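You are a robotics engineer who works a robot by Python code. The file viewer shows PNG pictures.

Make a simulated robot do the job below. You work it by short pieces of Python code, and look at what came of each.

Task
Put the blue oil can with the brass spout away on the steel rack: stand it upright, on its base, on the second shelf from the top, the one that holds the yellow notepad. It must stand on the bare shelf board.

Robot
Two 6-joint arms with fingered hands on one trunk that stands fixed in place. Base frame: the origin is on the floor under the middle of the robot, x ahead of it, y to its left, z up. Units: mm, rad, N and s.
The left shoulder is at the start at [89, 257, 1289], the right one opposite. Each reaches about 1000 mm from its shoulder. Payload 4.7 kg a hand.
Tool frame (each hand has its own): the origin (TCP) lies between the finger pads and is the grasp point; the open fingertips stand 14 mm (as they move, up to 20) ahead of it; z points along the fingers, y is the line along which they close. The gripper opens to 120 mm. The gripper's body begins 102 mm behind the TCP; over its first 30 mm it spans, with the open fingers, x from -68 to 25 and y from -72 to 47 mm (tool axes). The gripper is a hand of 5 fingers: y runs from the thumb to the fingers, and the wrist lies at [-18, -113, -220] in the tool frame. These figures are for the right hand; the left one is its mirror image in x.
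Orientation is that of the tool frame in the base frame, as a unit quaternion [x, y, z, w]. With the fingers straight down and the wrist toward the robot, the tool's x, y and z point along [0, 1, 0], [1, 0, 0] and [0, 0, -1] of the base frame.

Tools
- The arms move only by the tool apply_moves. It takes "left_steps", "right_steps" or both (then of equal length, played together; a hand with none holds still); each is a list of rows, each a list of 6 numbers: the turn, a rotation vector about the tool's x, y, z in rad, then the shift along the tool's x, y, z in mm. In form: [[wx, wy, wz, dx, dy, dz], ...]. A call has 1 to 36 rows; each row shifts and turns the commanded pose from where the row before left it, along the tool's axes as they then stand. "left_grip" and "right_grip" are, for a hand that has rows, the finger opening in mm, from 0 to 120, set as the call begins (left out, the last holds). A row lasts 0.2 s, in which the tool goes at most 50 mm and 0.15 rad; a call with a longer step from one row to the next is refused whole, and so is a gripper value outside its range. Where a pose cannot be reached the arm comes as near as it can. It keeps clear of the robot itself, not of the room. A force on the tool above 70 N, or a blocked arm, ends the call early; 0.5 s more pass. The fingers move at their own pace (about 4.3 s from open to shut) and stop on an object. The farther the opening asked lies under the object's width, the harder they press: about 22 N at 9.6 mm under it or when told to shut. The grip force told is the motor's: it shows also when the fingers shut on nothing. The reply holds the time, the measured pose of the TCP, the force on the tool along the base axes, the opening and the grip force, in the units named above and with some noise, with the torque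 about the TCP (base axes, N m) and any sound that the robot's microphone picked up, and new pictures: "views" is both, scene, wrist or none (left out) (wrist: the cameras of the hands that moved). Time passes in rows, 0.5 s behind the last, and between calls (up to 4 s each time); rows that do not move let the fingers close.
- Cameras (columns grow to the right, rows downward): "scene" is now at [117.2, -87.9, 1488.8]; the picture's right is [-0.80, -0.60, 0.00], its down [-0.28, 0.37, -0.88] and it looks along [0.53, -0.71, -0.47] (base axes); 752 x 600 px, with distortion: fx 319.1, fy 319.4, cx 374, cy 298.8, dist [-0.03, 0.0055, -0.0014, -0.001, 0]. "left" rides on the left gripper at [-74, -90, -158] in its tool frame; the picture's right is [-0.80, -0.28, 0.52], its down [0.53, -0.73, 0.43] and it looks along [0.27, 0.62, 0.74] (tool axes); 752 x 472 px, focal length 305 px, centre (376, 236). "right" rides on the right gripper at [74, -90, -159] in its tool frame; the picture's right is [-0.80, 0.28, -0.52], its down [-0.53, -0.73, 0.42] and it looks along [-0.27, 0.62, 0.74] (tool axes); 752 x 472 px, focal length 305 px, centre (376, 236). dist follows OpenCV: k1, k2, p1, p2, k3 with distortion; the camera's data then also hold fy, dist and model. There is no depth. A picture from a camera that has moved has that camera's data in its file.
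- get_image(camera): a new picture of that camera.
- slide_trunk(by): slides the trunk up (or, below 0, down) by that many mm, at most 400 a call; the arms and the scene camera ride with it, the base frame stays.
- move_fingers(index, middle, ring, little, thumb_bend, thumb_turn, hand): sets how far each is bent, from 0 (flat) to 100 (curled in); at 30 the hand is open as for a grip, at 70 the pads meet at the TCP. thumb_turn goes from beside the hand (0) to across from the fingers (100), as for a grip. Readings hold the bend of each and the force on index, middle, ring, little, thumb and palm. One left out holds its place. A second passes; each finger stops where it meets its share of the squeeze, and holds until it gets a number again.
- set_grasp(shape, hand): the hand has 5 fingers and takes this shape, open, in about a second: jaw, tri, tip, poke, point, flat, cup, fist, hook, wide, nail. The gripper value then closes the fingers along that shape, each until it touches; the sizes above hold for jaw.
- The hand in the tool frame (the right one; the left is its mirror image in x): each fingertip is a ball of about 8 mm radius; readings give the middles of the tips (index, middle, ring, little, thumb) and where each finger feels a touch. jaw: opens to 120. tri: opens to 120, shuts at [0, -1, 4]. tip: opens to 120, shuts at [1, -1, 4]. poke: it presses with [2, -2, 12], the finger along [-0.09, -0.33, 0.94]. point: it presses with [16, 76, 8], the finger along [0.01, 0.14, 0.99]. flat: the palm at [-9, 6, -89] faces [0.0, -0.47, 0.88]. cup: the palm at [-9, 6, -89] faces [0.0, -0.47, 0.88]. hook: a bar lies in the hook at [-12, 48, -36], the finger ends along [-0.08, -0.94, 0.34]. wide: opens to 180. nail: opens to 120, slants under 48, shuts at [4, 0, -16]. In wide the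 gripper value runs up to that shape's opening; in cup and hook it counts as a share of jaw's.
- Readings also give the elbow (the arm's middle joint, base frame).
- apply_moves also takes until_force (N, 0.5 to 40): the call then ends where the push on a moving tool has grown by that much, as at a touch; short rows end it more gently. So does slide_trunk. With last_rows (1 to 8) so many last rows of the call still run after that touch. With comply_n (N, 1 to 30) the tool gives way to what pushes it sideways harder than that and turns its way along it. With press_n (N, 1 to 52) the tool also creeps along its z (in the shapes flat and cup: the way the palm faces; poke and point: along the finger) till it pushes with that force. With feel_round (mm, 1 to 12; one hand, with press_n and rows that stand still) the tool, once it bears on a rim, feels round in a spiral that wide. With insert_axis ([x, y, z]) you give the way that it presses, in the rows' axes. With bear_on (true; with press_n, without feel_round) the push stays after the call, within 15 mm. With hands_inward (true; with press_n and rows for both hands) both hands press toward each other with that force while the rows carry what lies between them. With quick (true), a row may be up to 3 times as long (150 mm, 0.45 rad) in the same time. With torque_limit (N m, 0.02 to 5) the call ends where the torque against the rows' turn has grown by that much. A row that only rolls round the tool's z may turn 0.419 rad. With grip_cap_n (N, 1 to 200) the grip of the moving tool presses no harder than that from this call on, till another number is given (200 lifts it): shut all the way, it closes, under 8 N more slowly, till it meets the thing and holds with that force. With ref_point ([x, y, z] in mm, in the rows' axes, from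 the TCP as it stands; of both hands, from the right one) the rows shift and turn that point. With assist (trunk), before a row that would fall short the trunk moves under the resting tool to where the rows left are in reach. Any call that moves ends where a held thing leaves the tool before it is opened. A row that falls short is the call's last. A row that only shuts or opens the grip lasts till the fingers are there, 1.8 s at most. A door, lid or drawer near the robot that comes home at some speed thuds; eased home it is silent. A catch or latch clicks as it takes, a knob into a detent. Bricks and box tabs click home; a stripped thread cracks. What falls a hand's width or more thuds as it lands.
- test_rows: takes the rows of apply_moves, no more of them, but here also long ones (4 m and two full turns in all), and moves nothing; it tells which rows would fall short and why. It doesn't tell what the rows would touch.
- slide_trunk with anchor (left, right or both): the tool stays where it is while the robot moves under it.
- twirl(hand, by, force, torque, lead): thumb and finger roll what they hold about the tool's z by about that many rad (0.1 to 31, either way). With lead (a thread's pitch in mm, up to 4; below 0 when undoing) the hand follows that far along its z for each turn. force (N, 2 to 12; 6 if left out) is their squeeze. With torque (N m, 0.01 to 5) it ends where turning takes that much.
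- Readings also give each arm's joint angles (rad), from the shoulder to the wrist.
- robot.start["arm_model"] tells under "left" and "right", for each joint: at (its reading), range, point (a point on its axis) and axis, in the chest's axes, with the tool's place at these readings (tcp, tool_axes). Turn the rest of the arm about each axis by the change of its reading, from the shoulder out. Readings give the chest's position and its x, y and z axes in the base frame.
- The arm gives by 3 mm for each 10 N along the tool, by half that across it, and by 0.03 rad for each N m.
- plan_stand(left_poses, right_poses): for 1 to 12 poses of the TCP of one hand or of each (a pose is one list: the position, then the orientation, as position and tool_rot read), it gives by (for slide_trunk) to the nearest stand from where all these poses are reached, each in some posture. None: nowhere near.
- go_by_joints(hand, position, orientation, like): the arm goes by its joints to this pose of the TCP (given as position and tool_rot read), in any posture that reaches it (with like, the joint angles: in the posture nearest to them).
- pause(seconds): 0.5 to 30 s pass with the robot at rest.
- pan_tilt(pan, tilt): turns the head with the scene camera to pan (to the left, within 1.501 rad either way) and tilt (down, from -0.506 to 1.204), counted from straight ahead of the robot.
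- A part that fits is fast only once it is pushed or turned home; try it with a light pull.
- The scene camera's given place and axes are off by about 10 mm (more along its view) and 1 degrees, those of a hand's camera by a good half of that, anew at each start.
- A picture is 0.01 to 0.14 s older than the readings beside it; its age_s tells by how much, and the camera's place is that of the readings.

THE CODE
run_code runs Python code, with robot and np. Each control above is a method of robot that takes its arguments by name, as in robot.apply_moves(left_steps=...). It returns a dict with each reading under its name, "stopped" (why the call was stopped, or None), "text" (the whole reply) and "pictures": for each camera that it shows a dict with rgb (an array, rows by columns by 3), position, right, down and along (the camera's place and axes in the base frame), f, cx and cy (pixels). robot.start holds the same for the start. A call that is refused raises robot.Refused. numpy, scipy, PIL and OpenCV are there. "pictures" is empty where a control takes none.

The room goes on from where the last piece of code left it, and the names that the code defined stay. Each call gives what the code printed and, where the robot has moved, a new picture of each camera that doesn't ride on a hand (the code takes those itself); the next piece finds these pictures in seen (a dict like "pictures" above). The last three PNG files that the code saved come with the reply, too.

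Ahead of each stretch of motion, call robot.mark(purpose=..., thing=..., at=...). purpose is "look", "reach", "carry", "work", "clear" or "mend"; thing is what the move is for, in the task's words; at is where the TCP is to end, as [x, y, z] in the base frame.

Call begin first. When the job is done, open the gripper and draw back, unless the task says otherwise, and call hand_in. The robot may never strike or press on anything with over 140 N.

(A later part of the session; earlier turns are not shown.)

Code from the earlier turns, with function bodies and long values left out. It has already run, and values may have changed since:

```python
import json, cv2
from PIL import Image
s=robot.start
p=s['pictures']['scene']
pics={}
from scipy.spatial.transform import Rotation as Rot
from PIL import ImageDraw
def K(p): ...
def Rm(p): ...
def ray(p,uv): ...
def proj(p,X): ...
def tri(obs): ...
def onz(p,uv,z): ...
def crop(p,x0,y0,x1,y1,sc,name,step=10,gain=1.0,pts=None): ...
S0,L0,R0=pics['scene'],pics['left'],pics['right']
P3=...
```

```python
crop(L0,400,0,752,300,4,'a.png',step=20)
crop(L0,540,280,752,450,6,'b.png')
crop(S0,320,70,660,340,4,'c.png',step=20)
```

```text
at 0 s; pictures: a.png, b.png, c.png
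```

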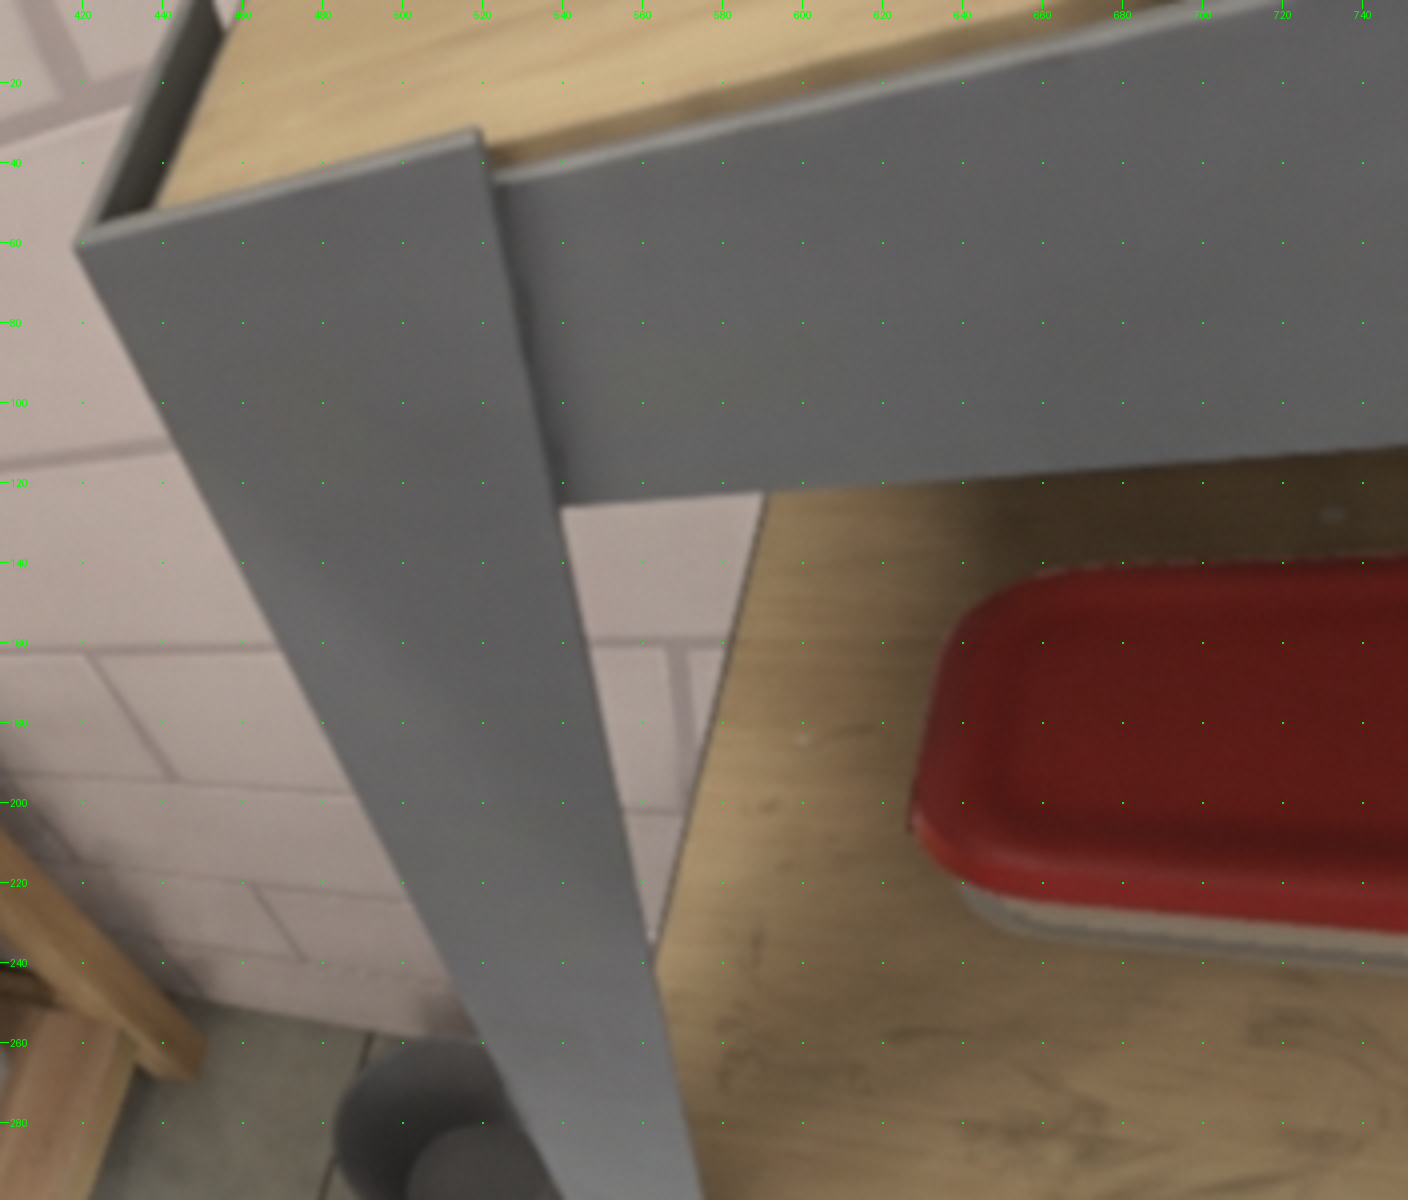

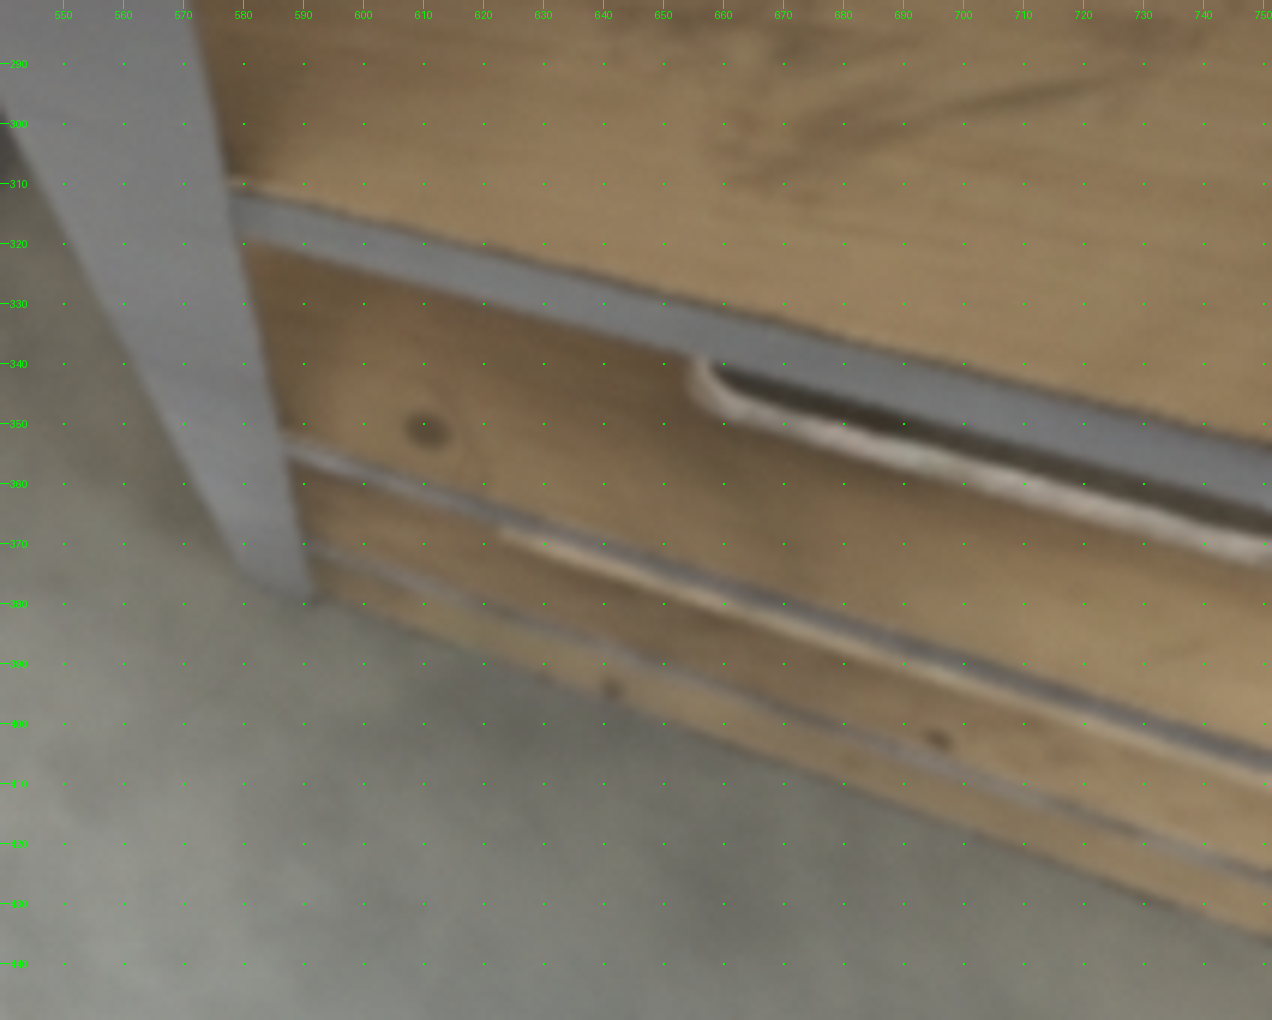

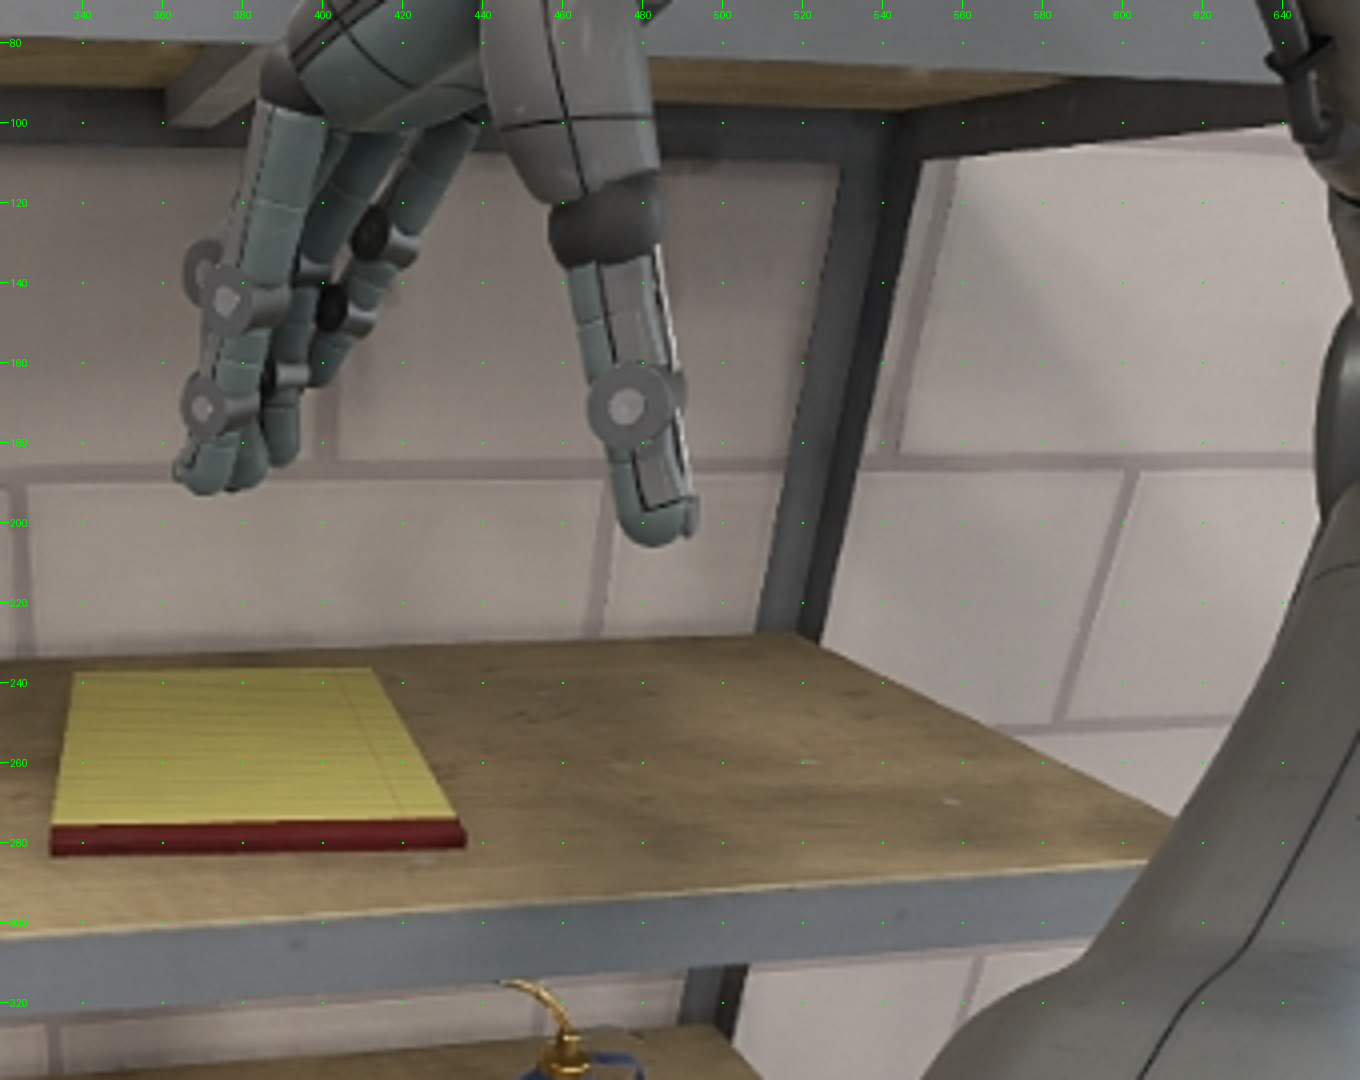

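```python
from scipy.optimize import least_squares
S0['cam']='scene';L0['cam']='left';R0['cam']='right'
def corr(p,c):
    q=dict(p);R=Rm(p);R2=R@Rot.from_rotvec(c[:3]).as_matrix()
    q['position']=np.array(p['position'])+R@c[3:6];q['right'],q['down'],q['along']=R2.T
    return q
names=['ox','oy','yaw','W','D','z1','z2','z3','b','pw','zt']
x0=dict(ox=730,oy=-190,yaw=np.radians(-140),W=950,D=450,z1=1560,z2=1200,z3=840,b=50,pw=35,zt=1565)
def rk(m,u,v,z):
    c,s=np.cos(m['yaw']),np.sin(m['yaw'])
    return np.array([m['ox']+u*c-v*s,m['oy']+u*s+v*c,z])
PT=[('pw,0,z1-b',[(S0,(28.3,74.5)),(L0,(539.5,126))]),
('pw,-2,zt',[(S0,(8.5,25.5)),(L0,(519,34))]),
('pw,2,z2',[(S0,(125,315.3)),(L0,(577.5,309)),(R0,(287,78))]),
('pw,0,z2-b',[(S0,(133.3,336.5)),(L0,(579.5,319)),(R0,(280,95.5))]),
('pw,2,z3',[(S0,(185.5,461)),(L0,(586.5,351.5)),(R0,(244,187))]),
('pw,0,z3-b',[(S0,(191.3,474.5)),(R0,(240.5,193.5))]),
('0,D,z2',[(R0,(434,99))]),('0,D,z3',[(S0,(223.5,346.5))]),('W,D,z2',[(S0,(518.5,227.5))]),('W,D,z3',[(S0,(497.5,325.3))]),
('pw,-2,0',[(R0,(208,283))])]
LN=[('0,2,z2','W,2,z2',[(S0,(600,284.5)),(S0,(370,301)),(R0,(353.5,257)),(L0,(750,352.5))]),
('0,2,z3','W,2,z3',[(S0,(430,433.3)),(L0,(750,404))]),
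('W,0,z2','W,D,z2',[(S0,(610,272.5))]),('W,0,z3','W,D,z3',[(S0,(532,363))]),
('0,0,z2','0,D,z2',[(S0,(121,303)),(S0,(166,265)),(L0,(591,123)),(L0,(563,241)),(R0,(300,70.5))]),
('0,0,z3','0,D,z3',[(S0,(179,444)),(R0,(300,177))]),
('0,0,z1-b','W,0,z1-b',[(S0,(630,90)),(S0,(330,79)),(L0,(750,110.7)),(R0,(655,227.5)),(R0,(507.5,5))])]
FP=[('z3',P3['knot']),('z3',P3['k2']),('z3',P3['k3']),('z3',P3['k4']),(None,P3['n1']),(None,P3['n3']),(None,P3['n6']),
('z2',[(S0,(249,295)),(R0,(344.5,166))]),('z2',[(S0,(271.5,285.5)),(R0,(367.7,183.3))]),('z2',[(S0,(282.3,258.5)),(R0,(425.2,182.5))]),('z2',[(L0,(732.5,128)),(R0,(435.3,152.7))])]
def pose(r,h='right'): return np.array(r[h+'_position'],float),Rot.from_quat(r[h+'_tool_rot']).as_matrix()
p0,Rr0=pose(s)
KP=[(p0+Rr0@np.array([0,-69,2.5]),S0,(482.5,197.8)),(p0+Rr0@np.array([7,68,4]),S0,(371,186.5))]
def fit(verbose=True):
    f0=[tri(o)[0] for _,o in FP]
    def unpack(x):
        m=dict(zip(names,x[:len(names)]));n=len(names)
        C={c:x[n+6*i:n+6*i+6] for i,c in enumerate(['scene','left','right'])}
        return m,C,x[n+18:].reshape(-1,3)
    def res(x):
        m,C,F=unpack(x);r=[];cache={}
        def cp(p):
            if id(p) not in cache: cache[id(p)]=corr(p,C[p['cam']])
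            return cache[id(p)]
        for e,o in PT:
            X=rk(m,*eval(e,{},m))
            for p,uv in o: r+=list((proj(cp(p),X)[0]-uv)/np.hypot(1,1.5*305/np.linalg.norm(X-p['position'])))
        for a,b,o in LN:
            A=rk(m,*eval(a,{},m));B=rk(m,*eval(b,{},m))
            for p,uv in o:
                c,v=ray(cp(p),uv);n=np.cross(A-c,B-c);r.append(310*v@n/np.linalg.norm(n))
        for (z,o),X in zip(FP,F):
            for p,uv in o: r+=list((proj(cp(p),X)[0]-uv)/.6)
            if z: r.append(X[2]-m[z])
        for X,p,uv in KP: r+=list((proj(cp(p),X)[0]-uv)/2)
        for c in C:
            k=1 if c=='scene' else .6
            r+=list(C[c][:3]/(k*0.012))+list(C[c][3:]/(k*np.array([7,7,12])))
        return np.array(r)
    x=np.concatenate([[x0[n] for n in names],np.zeros(18),np.ravel(f0)])
    sol=least_squares(res,x,x_scale='jac',loss='soft_l1',f_scale=2)
    m,C,F=unpack(sol.x)
    sd=np.sqrt(np.diag(np.linalg.pinv(sol.jac.T@sol.jac,rcond=1e-14)))
    if verbose:
        print({k:(round(v,3),round(e,3)) for (k,v),e in zip(m.items(),sd)},np.degrees(m['yaw']));print(C);print(np.round(sol.fun,1))
    return m,C,F
M,C,F=fit()
def torack(X):
    c,s_=np.cos(M['yaw']),np.sin(M['yaw']);X=np.array(X,float);d=X-[M['ox'],M['oy'],0]
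    return np.stack([d[...,0]*c+d[...,1]*s_,-d[...,0]*s_+d[...,1]*c,d[...,2]],-1)
def cc(p): return corr(p,C[p['cam']])
print('robot',torack([0,0,0]),'rs',torack([89,-260,1270]),'ls',torack([89,257,1289]),'rtcp',torack(p0),'relbow',torack(s['right_elbow']),'ltcp',torack(s['left_position']))
for nm,uv,z in [('can',(457,360),M['z3']),('tray fl',(449,413),M['z3']),('pad fl',(332,283.5),M['z2']),('pad fr',(436,281),M['z2']),('pad br',(412,236.5),M['z2']+8)]:
    X=onz(cc(S0),uv,z);print(nm,X,torack(X))
```

```text
{'ox': (np.float64(736.885), np.float64(4.683)), 'oy': (np.float64(-185.041), np.float64(3.719)), 'yaw': (np.float64(-2.356), np.float64(0.006)), 'W': (np.float64(983.495), np.float64(8.7)), 'D': (np.float64(437.104), np.float64(5.091)), 'z1': (np.float64(1594.128), np.float64(2.659)), 'z2': (np.float64(1222.514), np.float64(2.79)), 'z3': (np.float64(852.721), np.float64(5.578)), 'b': (np.float64(40.555), np.float64(1.865)), 'pw': (np.float64(31.556), np.float64(1.439)), 'zt': (np.float64(1599.73), np.float64(2.346))} -134.97185864822598
{'scene': array([ 0.01 ,  0.   , -0.003,  2.578, -0.76 ,  5.367]), 'left': array([ 0.015, -0.005,  0.006, -3.151,  1.231, -7.082]), 'right': array([-0.002, -0.   , -0.011,  3.479, -7.102, -3.33 ])}
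[  0.6  -0.    0.2   0.8  -0.7  -1.    0.4   2.2   0.5   0.2  -0.3  -0.2   0.2   1.1   0.    0.1  -0.9  -0.9  -0.3   0.3   0.5   0.1  -0.7   1.4   0.6   0.4
  -0.5  -0.8   0.4   1.5   0.4   1.1   0.1   0.3  -0.2   0.7   0.3   0.2  -1.7  -0.1  -0.8   0.7  -0.    1.7   0.2  -0.    0.2  -0.   -0.2  -0.1   0.6   0.1
   0.3  -0.3   0.2  -0.3  -0.    0.1   0.1   0.4   0.8  -0.3   1.2  -0.5  -1.    1.4  -0.2   0.   -0.   -0.   -0.   -0.   -0.   -0.4  -0.3   0.1  -0.1  -0.1
   0.4   0.4   0.    0.1  -0.1  -0.   -0.    0.1  -0.1  -0.   -0.    0.1  -0.1  -0.   -0.    0.1  -0.3   0.3   0.2   0.2   0.2   0.2   0.6   0.2  -0.3   0.2
  -0.3   0.4   0.3   0.3   0.2   0.9  -1.1 -34.7 -17.5  -1.6   0.3  -0.7  -0.9  -0.1   0.9   0.   -0.3   0.4  -0.1   0.4   2.1  -0.7   0.9  -0.8   0.3  -1.
  -0.3  -0.   -1.5   0.8  -1.7  -0.5]
robot [ 389.893 -652.092    0.   ] rs [ 510.929 -405.371 1270.   ] ls [ 145.175 -770.766 1289.   ] rtcp [ 478.317 -145.776 1436.2  ] relbow [ 824.359 -179.746 1452.8  ] ltcp [ -48.452  -94.464 1511.   ]
can [ 389.419 -902.631  852.721] [753.237 261.347 852.721]
tray fl [ 315.411 -685.253  852.721] [651.758  55.356 852.721]
pad fl [ 532.158 -509.413 1222.514] [ 374.171   84.418 1222.514]
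pad fr [ 372.024 -646.777 1222.514] [ 584.526   68.214 1222.514]
pad br [ 561.741 -869.951 1230.514] [ 608.327  360.16  1230.514]
at 0 s; pictures: none, as the robot has not moved
```

```python
FP=FP[:-1]
M,C,F=fit()
Sc=cc(S0)
def ovl(p,pts): return proj(cc(p),pts)
# tray
for h in (30,35,40):
    print(h,[torack(onz(Sc,uv,M['z3']+h)).round()[:2] for uv in [(433,370),(494,364),(518.5,397),(450,405)]],torack(onz(Sc,(449,413.3),M['z3'])).round())
def circ(c,r,z,n=40):
    a=np.linspace(0,2*np.pi,n,endpoint=False);return np.c_[c[0]+r*np.cos(a),c[1]+r*np.sin(a),np.full(n,z)]
can=onz(Sc,(456.9,360.3),M['z3']);print(can,torack(can))
pts=np.vstack([circ(can,40,M['z3']),circ(can,40,M['z3']+66),circ(can,19,M['z3']+96),circ(can,19,M['z3']+104),[[can[0],can[1],M['z3']+h] for h in range(0,180,10)]])
crop(S0,430,305,495,380,14,'a.png',pts=ovl(S0,pts),gain=1.3)

AM=s['arm_model']['right']
at=np.array(AM['at']);ax=np.array(AM['axis']);pt=np.array(AM['point']);rg=np.array(AM['range'])
ch0=np.array(s['chest position']);chR=np.array(s['chest axes']).T
TA=np.array(AM['tool_axes']).T
def fk(q,dz=0):
    R=np.eye(3);t=np.zeros(3);P=[]
    for i in range(7):
        P.append(R@pt[i]+t)
        if i==2: continue
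        Ri=Rot.from_rotvec(ax[i]/np.linalg.norm(ax[i])*(q[i]-at[i])).as_matrix()
        t=t+R@(pt[i]-Ri@pt[i]);R=R@Ri
    o=ch0+[0,0,dz]
    return o+chR@(R@np.array(AM['tcp'])+t),chR@R@TA,np.array([o+chR@p for p in P])
print(fk(at),p0,Rr0)
```

```text
{'ox': (np.float64(735.994), np.float64(4.516)), 'oy': (np.float64(-180.709), np.float64(3.396)), 'yaw': (np.float64(-2.357), np.float64(0.006)), 'W': (np.float64(985.788), np.float64(8.513)), 'D': (np.float64(438.353), np.float64(4.958)), 'z1': (np.float64(1594.948), np.float64(2.62)), 'z2': (np.float64(1223.3), np.float64(2.744)), 'z3': (np.float64(852.274), np.float64(5.462)), 'b': (np.float64(40.812), np.float64(1.853)), 'pw': (np.float64(32.22), np.float64(1.406)), 'zt': (np.float64(1599.09), np.float64(2.148))} -135.04198693293344
{'scene': array([ 0.009,  0.002, -0.003,  1.253, -0.025,  0.769]), 'left': array([-0.001, -0.008,  0.007, -0.101, -1.298,  2.318]), 'right': array([-0.002, -0.001, -0.007,  1.026, -6.963, -6.544])}
[ 0.1 -0.   0.2  0.2 -0.8  0.1  0.   0.3  0.2  0.   0.2  0.3 -0.3  0.8 -0.2  0.  -0.4 -0.5 -0.8  0.1  0.4  0.1 -0.4  0.2  0.5  0.5 -0.6 -0.8  0.3  1.7  0.2
  0.4 -0.1  0.  -0.1  0.4  0.2  0.  -1.2  0.1 -0.7  0.8  0.1  0.2  0.2  0.1  0.  -0.   0.2  0.3 -0.4 -0.1  0.6 -0.   0.3 -0.4 -0.1  0.3  0.1 -0.1  0.3  0.2
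  0.4 -0.4 -0.2  0.2  0.   0.   0.1  0.1 -0.   0.  -0.  -0.2 -0.1  0.  -0.  -0.1  0.2  0.2  0.1  0.1 -0.1 -0.  -0.   0.1 -0.1 -0.  -0.   0.  -0.  -0.  -0.
  0.   0.1 -0.  -0.  -0.1 -0.1  0.7  0.3  0.  -0.8 -0.   0.2  0.1  0.  -0.2  0.  -0.1 -0.5 -0.5 -0.   0.7  0.1 -0.3  0.2 -0.   0.1 -0.2 -1.1  1.  -0.  -0.3
  0.3 -0.3 -0.2 -1.   0.2 -1.7 -0.9]
30 [array([651., 191.]), array([840., 191.]), array([840.,  54.]), array([652.,  54.])] [653.  54. 852.]
35 [array([648., 185.]), array([836., 185.]), array([836.,  49.]), array([650.,  49.])] [653.  54. 852.]
40 [array([646., 180.]), array([833., 179.]), array([833.,  44.]), array([648.,  45.])] [653.  54. 852.]
[ 385.89  -897.594  852.274] [754.285 259.906 852.274]
(array([ 289.635, -416.263, 1439.241]), array([[-0.001,  1.   ,  0.003],
       [ 1.   ,  0.001, -0.002],
       [-0.002,  0.003, -1.   ]]), array([[  69.378, -190.976, 1257.806],
       [  89.646, -262.701, 1270.157],
       [  66.141, -379.335, 1317.728],
       [  25.078, -642.714, 1456.673],
       [  74.611, -589.807, 1538.358],
       [ 175.622, -433.78 , 1659.252],
       [ 208.787, -433.853, 1615.349]])) [ 295.7 -420.4 1436.2] [[-0.003  1.     0.   ]
 [ 1.     0.003  0.   ]
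 [ 0.     0.    -1.   ]]
at 0 s; pictures: a.png
```

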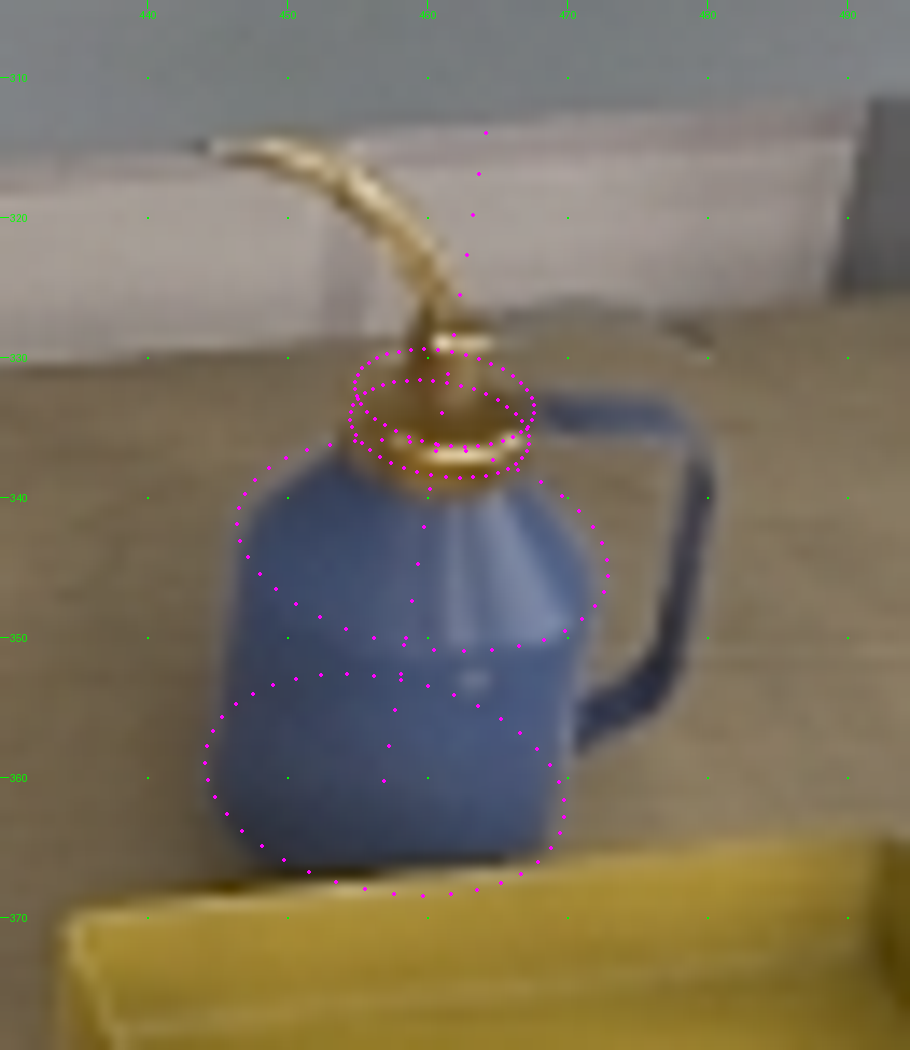

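```python
U=rk(M,1,0,0)-rk(M,0,0,0);V=rk(M,0,1,0)-rk(M,0,0,0);Z=np.array([0,0,1.])
def RK(u,v,z): return rk(M,u,v,z)
def gR(yaw,pitch,roll):
    a,t,r=np.radians([yaw,pitch,roll])
    f=V*np.cos(a)+U*np.sin(a)
    z=f*np.cos(t)-Z*np.sin(t);x=f*np.sin(t)+Z*np.cos(t);y=np.cross(z,x)
    return Rot.from_rotvec(-f*r).as_matrix()@np.c_[x,y,z]
def ik(p,R,dz,q0):
    idx=[0,1,3,4,5,6]
    def f(x):
        q=np.zeros(7);q[idx]=x;a,B,_=fk(q,dz)
        return np.r_[(a-p),300*Rot.from_matrix(B.T@R).as_rotvec()]
    x0_=np.clip(np.array(q0)[idx],rg[idx,0]+1e-3,rg[idx,1]-1e-3)
    so=least_squares(f,x0_,bounds=(rg[idx,0],rg[idx,1]),max_nfev=60)
    q=np.zeros(7);q[idx]=so.x;return q,np.linalg.norm(so.fun)
def allik(p,R,dz,n=14):
    out=[];rs=np.random.RandomState(0)
    for i in range(n):
        q,e=ik(p,R,dz,at if i==0 else rs.uniform(rg[:,0],rg[:,1]))
        if e<1 and not any(np.abs(q-o).max()<.05 for o in out): out.append(q)
    return out
_,_,P=fk(at)
for X in P: print(torack(X).round(),ovl(S0,X).round(),((X-S0['position'])@S0['along']).round())
for dz in (0,-100,-200,-300):
  for nm,p in [('pick',RK(754,260,905)),('out',RK(700,-90,960)),('up',RK(700,-90,1300)),('place',RK(750,130,1276))]:
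    for q in allik(p,gR(30,45,8),dz,8):
        P=fk(q,dz)[2];print(dz,nm,q.round(2),'elbow',torack(P[3]).round(),'wrist',torack(P[5]).round())
```

```text
[ 479. -464. 1258.] [[568. 659.]] 156.0
[ 515. -399. 1270.] [[558. 504.]] 211.0
[ 614. -333. 1318.] [[631. 371.]] 260.0
[ 830. -175. 1457.] [[719. 171.]] 360.0
[ 757. -178. 1538.] [[702.  85.]] 311.0
[ 575. -217. 1659.] [[ 619. -156.]] 197.0
[ 552. -193. 1615.] [[547. -47.]] 235.0
0 pick [ 0.14  1.02  0.    1.35 -0.03 -1.99  2.71] elbow [ 729.  -97. 1041.] wrist [ 555.  180. 1031.]
-200 pick [-1.05  2.48  0.    1.46 -1.54  1.24  0.18] elbow [ 601.  -48. 1261.] wrist [ 555.  180. 1031.]
-300 pick [-0.73  2.35  0.    1.47 -1.66  1.5   0.01] elbow [ 660.  -82. 1196.] wrist [ 555.  180. 1031.]
at 0 s; pictures: none, as the robot has not moved
```

```python
def onx(p,uv,x,P_=p0,R_=Rr0):
    o,v=ray(cc(p),uv);o=R_.T@(o-P_);v=R_.T@v;return o+v*(x-o[0])/v[0]
def tl(X): return Rr0.T@(X-p0)
for nm,a,b in [('idx PIP disc',(376,144),(414,204.5)),('idx DIP disc',(370,171),(396,218)),('thumb IP disc',(476,171),(347.5,402))]:
    X,e=tri([(cc(S0),a),(cc(R0),b)]);print(nm,tl(X).round(),e)
for nm,uv,x in [('idx MCP',(394,90),14),('thumb MCP',(471,126),5),('thumb base',(460,62),8),('little base',(433,100),-55),('little PIP',(418,130),-54),('little DIP',(407,149),-53),('wristring',(535,5),-5)]:
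    print(nm,onx(S0,uv,x).round())
crop(S0,350,0,580,215,6,'a.png',gain=1.3)
# fast IK
Wl=TA.T@(pt[5]-np.array(AM['tcp']));print('wrist in tool',Wl)
axn=ax/np.maximum(np.linalg.norm(ax,axis=1,keepdims=True),1e-9)
def rod(a,t):
    Kx=np.array([[0,-a[2],a[1]],[a[2],0,-a[0]],[-a[1],a[0],0]]);return np.eye(3)+np.sin(t)*Kx+(1-np.cos(t))*Kx@Kx
def arm3(q3):
    R=np.eye(3);t=np.zeros(3);A=[];Pp=[]
    for i,qi in zip((0,1,3),q3):
        A.append(R@axn[i]);Pp.append(R@pt[i]+t)
        Ri=rod(axn[i],qi-at[i]);t=t+R@(pt[i]-Ri@pt[i]);R=R@Ri
    w=R@pt[5]+t
    return w,R,np.array([np.cross(a,w-p_) for a,p_ in zip(A,Pp)]).T,Pp
def sang(a,b,n):
    a=a-n*(a@n);b=b-n*(b@n);return np.arctan2(n@np.cross(a,b),a@b)
wrap=lambda a:(a+np.pi)%(2*np.pi)-np.pi
def ikf(p,R,dz,q3=(0.4,1.0,1.4),br=1):
    w=chR.T@(p+R@Wl-ch0-[0,0,dz]);q3=np.array(q3,float)
    for i in range(30):
        ww,R3,J,Pp=arm3(q3);e=w-ww
        if np.linalg.norm(e)<.05:break
        d=np.linalg.solve(J.T@J+30*np.eye(3),J.T@e);q3+=d*min(1,.4/np.abs(d).max())
    else: return None
    Rw=R3.T@chR.T@R@TA.T
    a7=Rw@axn[6]
    q6=br*np.arccos(np.clip(a7@axn[4],-1,1))
    R6=rod(axn[5],q6-at[5]);d5=sang(R6@axn[6],a7,axn[4]);R5=rod(axn[4],d5)
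    R7=(R5@R6).T@Rw;d7=sang(axn[5],R7@axn[5],axn[6])
    q=np.array([q3[0],q3[1],0,q3[2],wrap(at[4]+d5),q6,wrap(at[6]+d7)])
    o=ch0+[0,0,dz]
    return q,o+chR@Pp[1],o+chR@Pp[2],o+chR@ww
print(ikf(p0,Rr0,0,at[[0,1,3]]))
for dz in (100,0,-100,-200,-300):
  for yaw in (0,15,30):
    for pitch in (30,50):
        o=ikf(RK(754,260,905),gR(yaw,pitch,5),dz)
        if o: print(dz,yaw,pitch,o[0].round(2),torack(o[2]).round(),torack(o[3]).round())
```

```text
idx PIP disc [ 17.  52. -43.] [array([0.1, 0.1]), array([ 0. , -0.2])]
idx DIP disc [ 14.  62. -14.] [array([0.4, 0.3]), array([ 0.1, -0.8])]
thumb IP disc [  9. -63. -22.] [array([0.4, 0. ]), array([ 0., -1.])]
idx MCP [ 14.  32. -93.]
thumb MCP [  5. -50. -61.]
thumb base [   8.  -34. -112.]
little base [-55.  23. -89.]
little PIP [-54.  40. -58.]
little DIP [-53.  54. -37.]
wristring [  -5.  -87. -146.]
wrist in tool [ -17.853 -113.434 -220.288]
(array([ 1.179,  1.996,  0.   ,  2.12 , -0.984,  1.8  , -2.311]), array([  90.037, -262.437, 1271.01 ]), array([  53.3  , -652.296, 1444.293]), array([ 182.324, -438.575, 1656.498]))
100 0 30 [-0.2   0.89  0.    1.46  2.79  1.31 -0.22] [ 797. -204. 1091.] [633.  60. 989.]
100 0 50 [-0.13  1.01  0.    1.46 -3.11  1.45 -0.54] [ 798. -164. 1129.] [ 627.  105. 1052.]
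100 15 30 [-0.05  0.84  0.    1.35  2.78  1.55 -0.21] [ 746. -175. 1071.] [585.  98. 989.]
100 15 50 [ 0.02  0.95  0.    1.33 -3.14  1.66 -0.48] [ 750. -138. 1110.] [ 591.  143. 1052.]
100 30 30 [ 0.12  0.8   0.    1.16  2.77  1.72 -0.17] [ 689. -138. 1066.] [549. 148. 989.]
100 30 50 [ 0.18  0.91  0.    1.14  3.11  1.8  -0.4 ] [ 699. -106. 1105.] [ 567.  189. 1052.]
0 0 30 [-0.28  1.11  0.    1.69  3.01  1.48 -0.21] [ 841. -178. 1073.] [633.  60. 989.]
0 0 50 [-0.2   1.24  0.    1.64 -2.88  1.58 -0.48] [ 834. -141. 1117.] [ 627.  105. 1052.]
0 15 30 [-0.1   1.02  0.    1.59  2.97  1.73 -0.25] [ 791. -153. 1034.] [585.  98. 989.]
0 15 50 [-0.02  1.14  0.    1.52 -2.95  1.82 -0.47] [ 788. -118. 1079.] [ 591.  143. 1052.]
0 30 30 [ 0.08  0.95  0.    1.41  2.9   1.92 -0.25] [ 734. -122. 1014.] [549. 148. 989.]
0 30 50 [ 0.15  1.06  0.    1.34 -3.02  1.99 -0.43] [ 737.  -91. 1058.] [ 567.  189. 1052.]
-100 0 30 [-0.38  1.43  0.    1.84 -2.99  1.57 -0.06] [ 863. -145. 1099.] [633.  60. 989.]
-100 0 50 [-0.31  1.55  0.    1.75 -2.58  1.58 -0.33] [ 846. -120. 1147.] [ 627.  105. 1052.]
-100 15 30 [-0.13  1.26  0.    1.74 -3.08  1.86 -0.21] [ 822. -125. 1024.] [585.  98. 989.]
-100 15 50 [-0.05  1.36  0.    1.64 -2.71  1.91 -0.41] [ 812.  -99. 1068.] [ 591.  143. 1052.]
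-100 30 30 [ 0.07  1.13  0.    1.57  3.07  2.07 -0.29] [765. -98. 980.] [549. 148. 989.]
-100 30 50 [ 0.16  1.23  0.    1.46 -2.86  2.12 -0.44] [ 761.  -73. 1025.] [ 567.  189. 1052.]
-200 15 30 [-0.2   1.56  0.    1.82 -2.75  1.88 -0.07] [ 834. -106. 1051.] [585.  98. 989.]
-200 15 50 [-0.08  1.62  0.    1.67 -2.43  1.9  -0.35] [ 818.  -92. 1077.] [ 591.  143. 1052.]
-200 30 30 [ 0.1   1.33  0.    1.66 -3.02  2.17 -0.3 ] [785. -78. 960.] [549. 148. 989.]
-200 30 50 [ 0.21  1.4   0.    1.51 -2.73  2.21 -0.48] [772. -60. 995.] [ 567.  189. 1052.]
-300 30 30 [ 0.16  1.51  0.    1.68 -2.85  2.22 -0.33] [790. -69. 941.] [549. 148. 989.]
-300 30 50 [ 0.34  1.51  0.    1.48 -2.7   2.29 -0.61] [767. -51. 952.] [ 567.  189. 1052.]
at 0 s; pictures: a.png
```

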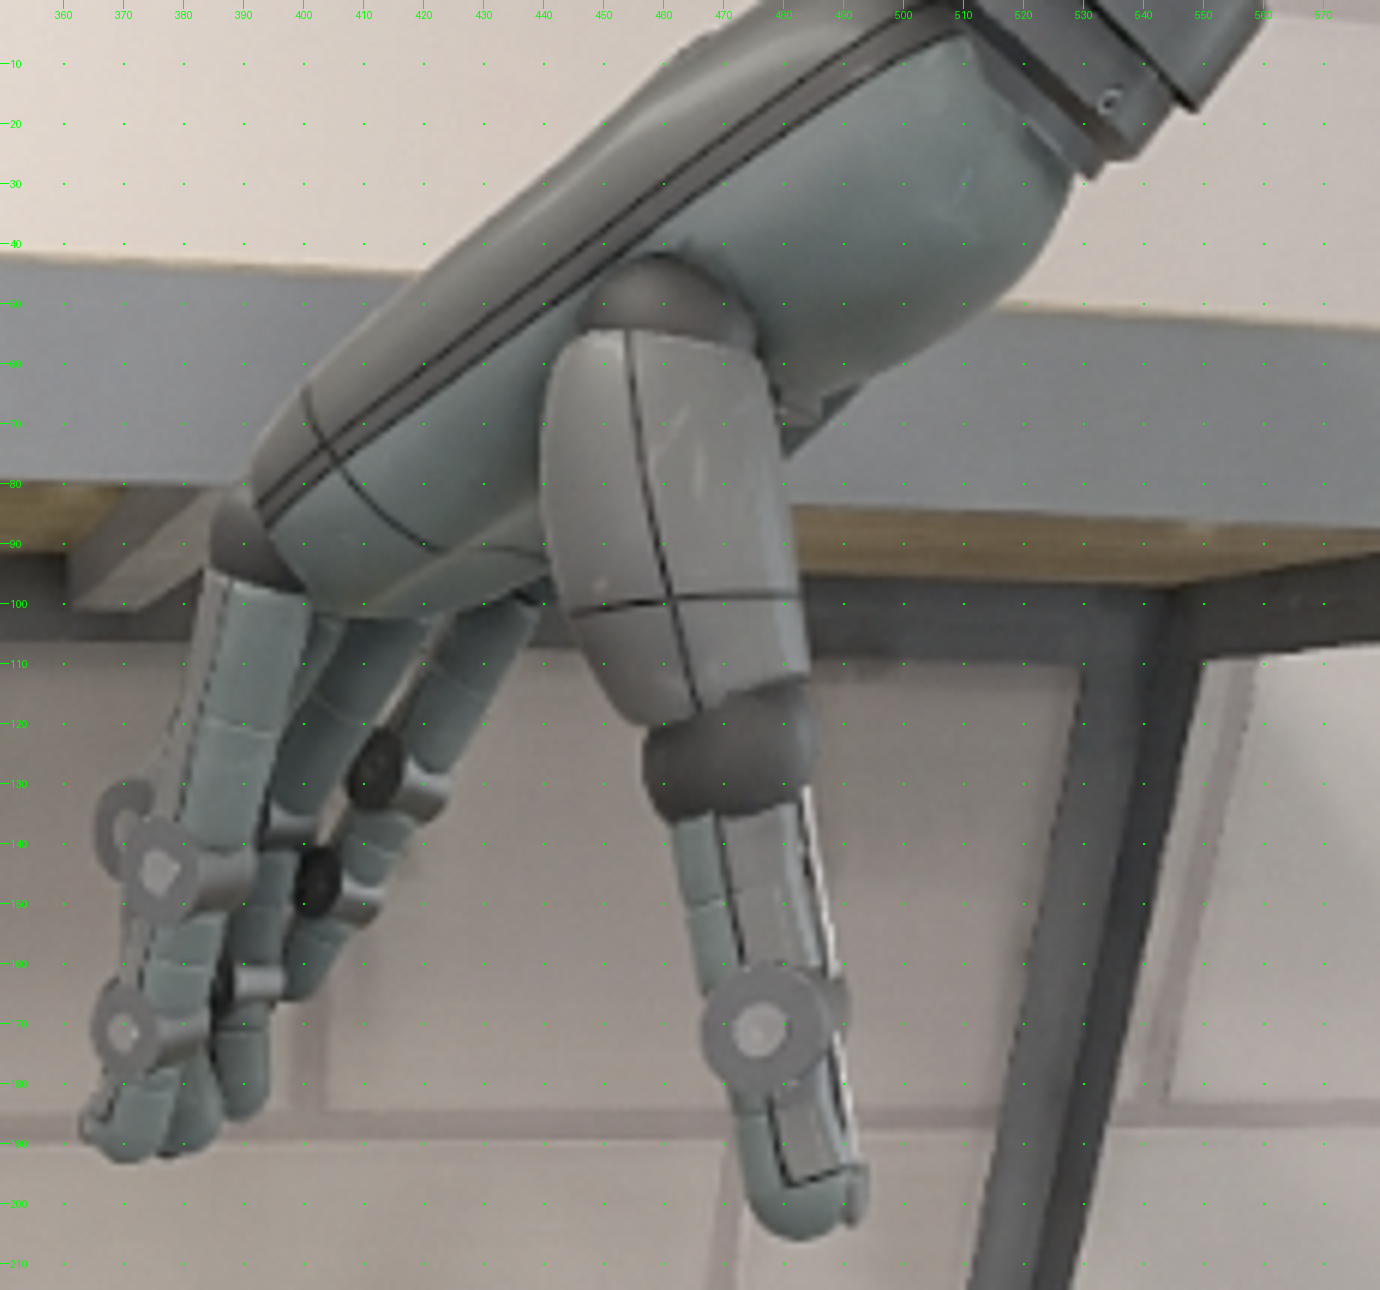

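```python
def both(p,R,dz):
    out=[]
    for q3 in [(0.4,1.0,1.4),(0.0,2.5,1.4),(1.0,1.3,1.6),(0.8,2.4,1.6),(-.6,2.4,1.4)]:
        o=ikf(p,R,dz,q3)
        if o and not any(np.abs(wrap(o[0]-k[0])).max()<.02 for k in out): out.append(o)
    return out
for dz in (-150,-250,-350,-400,-450,-500,-550,-600):
  for yaw,pitch in ((10,35),(25,35),(25,50)):
        for o in both(RK(754,260,905),gR(yaw,pitch,5),dz):
            print(dz,yaw,pitch,o[0].round(2),torack(o[2]).round(),torack(o[3]).round())
```

```text
-150 10 35 [-0.25  1.51  0.    1.81 -2.76  1.78 -0.13] [ 841. -116. 1080.] [ 600.   94. 1006.]
-150 10 35 [-1.06  2.33  0.    1.76 -2.22  1.16  0.63] [ 662.  -53. 1293.] [ 600.   94. 1006.]
-150 25 35 [ 0.03  1.31  0.    1.67 -2.95  2.07 -0.29] [796. -91. 998.] [ 562.  139. 1006.]
-150 25 35 [-1.19  2.52  0.    1.59 -1.79  1.11  0.59] [ 582.  -34. 1284.] [ 562.  139. 1006.]
-150 25 50 [ 0.11  1.37  0.    1.56 -2.72  2.1  -0.43] [ 786.  -75. 1025.] [ 574.  173. 1052.]
-150 25 50 [-1.11  2.47  0.    1.48 -1.54  1.08  0.15] [ 604.  -42. 1297.] [ 574.  173. 1052.]
-250 25 35 [ 0.05  1.53  0.    1.71 -2.72  2.11 -0.26] [805. -80. 992.] [ 562.  139. 1006.]
-250 25 35 [-0.8   2.31  0.    1.65 -1.91  1.41  0.35] [ 674.  -76. 1227.] [ 562.  139. 1006.]
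-250 25 50 [ 0.17  1.53  0.    1.57 -2.57  2.16 -0.48] [ 790.  -68. 1000.] [ 574.  173. 1052.]
-250 25 50 [-0.75  2.3   0.    1.51 -1.67  1.38 -0.02] [ 677.  -80. 1232.] [ 574.  173. 1052.]
-350 25 35 [ 0.1   1.72  0.    1.67 -2.54  2.11 -0.3 ] [801. -83. 975.] [ 562.  139. 1006.]
-350 25 35 [-0.37  2.12  0.    1.65 -2.06  1.73  0.05] [ 750. -106. 1115.] [ 562.  139. 1006.]
-350 25 50 [ 0.34  1.62  0.    1.51 -2.59  2.24 -0.65] [778. -60. 946.] [ 574.  173. 1052.]
-350 25 50 [-0.44  2.22  0.    1.46 -1.76  1.63 -0.22] [ 719. -106. 1143.] [ 574.  173. 1052.]
-400 25 35 [ 0.19  1.76  0.    1.64 -2.55  2.14 -0.41] [795. -83. 945.] [ 562.  139. 1006.]
-400 25 35 [-0.2   2.09  0.    1.61 -2.12  1.84 -0.1 ] [ 764. -113. 1060.] [ 562.  139. 1006.]
-400 25 50 [ 0.49  1.61  0.    1.46 -2.73  2.29 -0.83] [762. -50. 903.] [ 574.  173. 1052.]
-400 25 50 [-0.35  2.24  0.    1.4  -1.77  1.7  -0.33] [ 720. -116. 1103.] [ 574.  173. 1052.]
-450 25 35 [ 0.37  1.72  0.    1.58 -2.69  2.2  -0.61] [784. -72. 889.] [ 562.  139. 1006.]
-450 25 35 [-0.13  2.12  0.    1.55 -2.11  1.86 -0.2 ] [ 760. -121. 1027.] [ 562.  139. 1006.]
-450 25 50 [ 0.69  1.56  0.    1.39 -2.97  2.33 -1.07] [736. -34. 856.] [ 574.  173. 1052.]
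-450 25 50 [-0.31  2.28  0.    1.32 -1.75  1.73 -0.43] [ 711. -124. 1070.] [ 574.  173. 1052.]
-500 25 35 [ 0.6   1.65  0.    1.52 -2.95  2.25 -0.89] [759. -51. 827.] [ 562.  139. 1006.]
-500 25 35 [-0.11  2.2   0.    1.47 -2.06  1.83 -0.29] [ 746. -132. 1004.] [ 562.  139. 1006.]
-500 25 50 [ 0.9   1.5   0.    1.3   3.03  2.32 -1.32] [701. -16. 816.] [ 574.  173. 1052.]
-500 25 50 [-0.3   2.34  0.    1.21 -1.71  1.73 -0.54] [ 694. -132. 1038.] [ 574.  173. 1052.]
-550 25 35 [ 0.84  1.56  0.    1.43  3.05  2.24 -1.17] [722. -28. 774.] [ 562.  139. 1006.]
-550 25 35 [-0.13  2.28  0.    1.37 -1.99  1.79 -0.38] [ 725. -144.  982.] [ 562.  139. 1006.]
-550 25 50 [ 1.13  1.43  0.    1.18  2.76  2.26 -1.54] [659.  -1. 787.] [ 574.  173. 1052.]
-550 25 50 [-0.33  2.41  0.    1.07 -1.66  1.72 -0.67] [ 671. -137. 1005.] [ 574.  173. 1052.]
-600 10 35 [ 0.31  2.09  0.    1.44 -2.29  1.83 -0.75] [ 786. -143.  877.] [ 600.   94. 1006.]
-600 10 35 [ 0.78  1.75  0.    1.47 -2.83  2.07 -1.14] [767. -70. 777.] [ 600.   94. 1006.]
-600 25 35 [ 1.08  1.47  0.    1.32  2.77  2.17 -1.41] [676.  -8. 737.] [ 562.  139. 1006.]
-600 25 35 [-0.17  2.37  0.    1.24 -1.92  1.74 -0.48] [ 700. -154.  957.] [ 562.  139. 1006.]
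-600 25 50 [ 1.36  1.35  0.    1.04  2.51  2.15 -1.68] [615.   5. 773.] [ 574.  173. 1052.]
-600 25 50 [-0.4   2.48  0.    0.89 -1.59  1.71 -0.82] [ 641. -136.  966.] [ 574.  173. 1052.]
at 0 s; pictures: none, as the robot has not moved
```

```python
print('bench leg',onz(cc(L0),(447,269),0),onz(cc(R0),(240,152),0),onz(cc(S0),(75,549),0))
print('bench top corner',[onz(cc(L0),(388,174),z) for z in (800,900)],[onz(cc(L0),(250,471),z) for z in (800,900)])
for h in ('left','right'):
    pp,RR=pose(s,h)
    print(h,torack(pp+np.array(s[h+'_fingertips'])@RR.T).round())
for dz in (-200,-260,-300):
    q=dict(cc(S0));q['position']=q['position']+[0,0,dz]
    print(dz,proj(q,[RK(754,260,852),RK(690,260,1040),RK(820,260,975)]).round())
```

```text
bench leg [1494.914  111.78     0.   ] [1496.941  105.67    -0.   ] [1473.168  113.441   -0.   ]
bench top corner [array([1598.12 ,   14.954,  800.   ]), array([1485.14 ,   -5.014,  900.   ])] [array([794.534, 895.971, 800.   ]), array([774.177, 774.455, 900.   ])]
left [[ -90.  -38. 1506.]
 [-104.  -52. 1506.]
 [-118.  -66. 1511.]
 [-130.  -80. 1533.]
 [   3. -140. 1508.]]
right [[ 427.  -98. 1432.]
 [ 442.  -85. 1431.]
 [ 456.  -70. 1436.]
 [ 469.  -58. 1458.]
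 [ 530. -190. 1433.]]
-200 [[465. 305.]
 [452. 243.]
 [494. 264.]]
-260 [[468. 286.]
 [455. 220.]
 [498. 243.]]
-300 [[470. 273.]
 [457. 203.]
 [501. 228.]]
at 0 s; pictures: none, as the robot has not moved
```

```python
robot.mark(purpose="reach",thing="blue oil can",at=[296,-420,1176])
r=robot.slide_trunk(by=-260)
print(r['text'])
def shot(c,n=4):
    ps=[robot.get_image(camera=c)['pictures'][c] for i in range(n)]
    q=dict(ps[-1]);q['rgb']=np.mean([p['rgb'] for p in ps],0).round().astype(np.uint8);q['cam']=c;return q
S1=shot('scene');R1=shot('right',2);L1=shot('left',2)
crop(S1,430,205,540,320,10,'a.png',gain=1.3)
crop(R1,0,0,752,472,2,'b.png',step=50)
crop(L1,0,0,752,472,2,'c.png',step=50)
```

```text
clock: 3.8
left_position: [703.4, -85.0, 1251.9]
left_tool_rot: [0.706, 0.708, -0.001, -0.002]
left_force: [-0.2, -0.9, -0.2]
left_torque: [0.01, -0.02, 0.01]
left_grip_width: 119.5
left_grasp_force: 0.0
left_shape: jaw
left_bend: [30.0, 30.0, 30.0, 30.0, 30.0, 97.0]
left_finger forces: [0.0, 0.0, 0.0, 0.0, 0.0, 0.0]
left_fingertips: [[-6.4, 68.1, 4.8], [12.8, 68.7, 5.1], [33.4, 68.8, -0.4], [51.7, 67.5, -22.4], [0.7, -69.3, 2.8]]
left_joint angles: [2.121, 0.054, 0.0, 0.576, 0.22, -1.965, 0.52]
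left_elbow: [424.5, 83.3, 1232.3]
right_position: [295.4, -419.0, 1176.1]
right_tool_rot: [0.706, 0.708, 0.0, -0.002]
right_force: [0.6, 0.3, 0.3]
right_torque: [-0.04, 0.0, -0.02]
right_grip_width: 119.6
right_grasp_force: 0.1
right_shape: jaw
right_bend: [30.0, 30.0, 30.0, 30.0, 30.0, 97.0]
right_finger forces: [0.1, 0.0, 0.0, 0.0, 0.1, 0.0]
right_fingertips: [[6.9, 68.7, 3.9], [-13.1, 67.6, 5.3], [-33.0, 68.3, 0.5], [-50.9, 67.3, -21.8], [0.4, -69.0, 3.2]]
right_joint angles: [1.131, 2.075, 0.0, 2.117, -0.951, 1.73, -2.353]
right_elbow: [24.1, -646.0, 1194.1]
trunk travel left (down, up): [-473.0, 467.0]
chest position: [3.6, -2.5, 996.1]
chest axes: [[1.0, 0.0001, -0.0031], [-0.0001, 1.0, 0.0027], [0.0031, -0.0027, 1.0]]
head pan, tilt: [-0.932, 0.482]
at 4 s; pictures: scene, a.png, b.png, c.png
```

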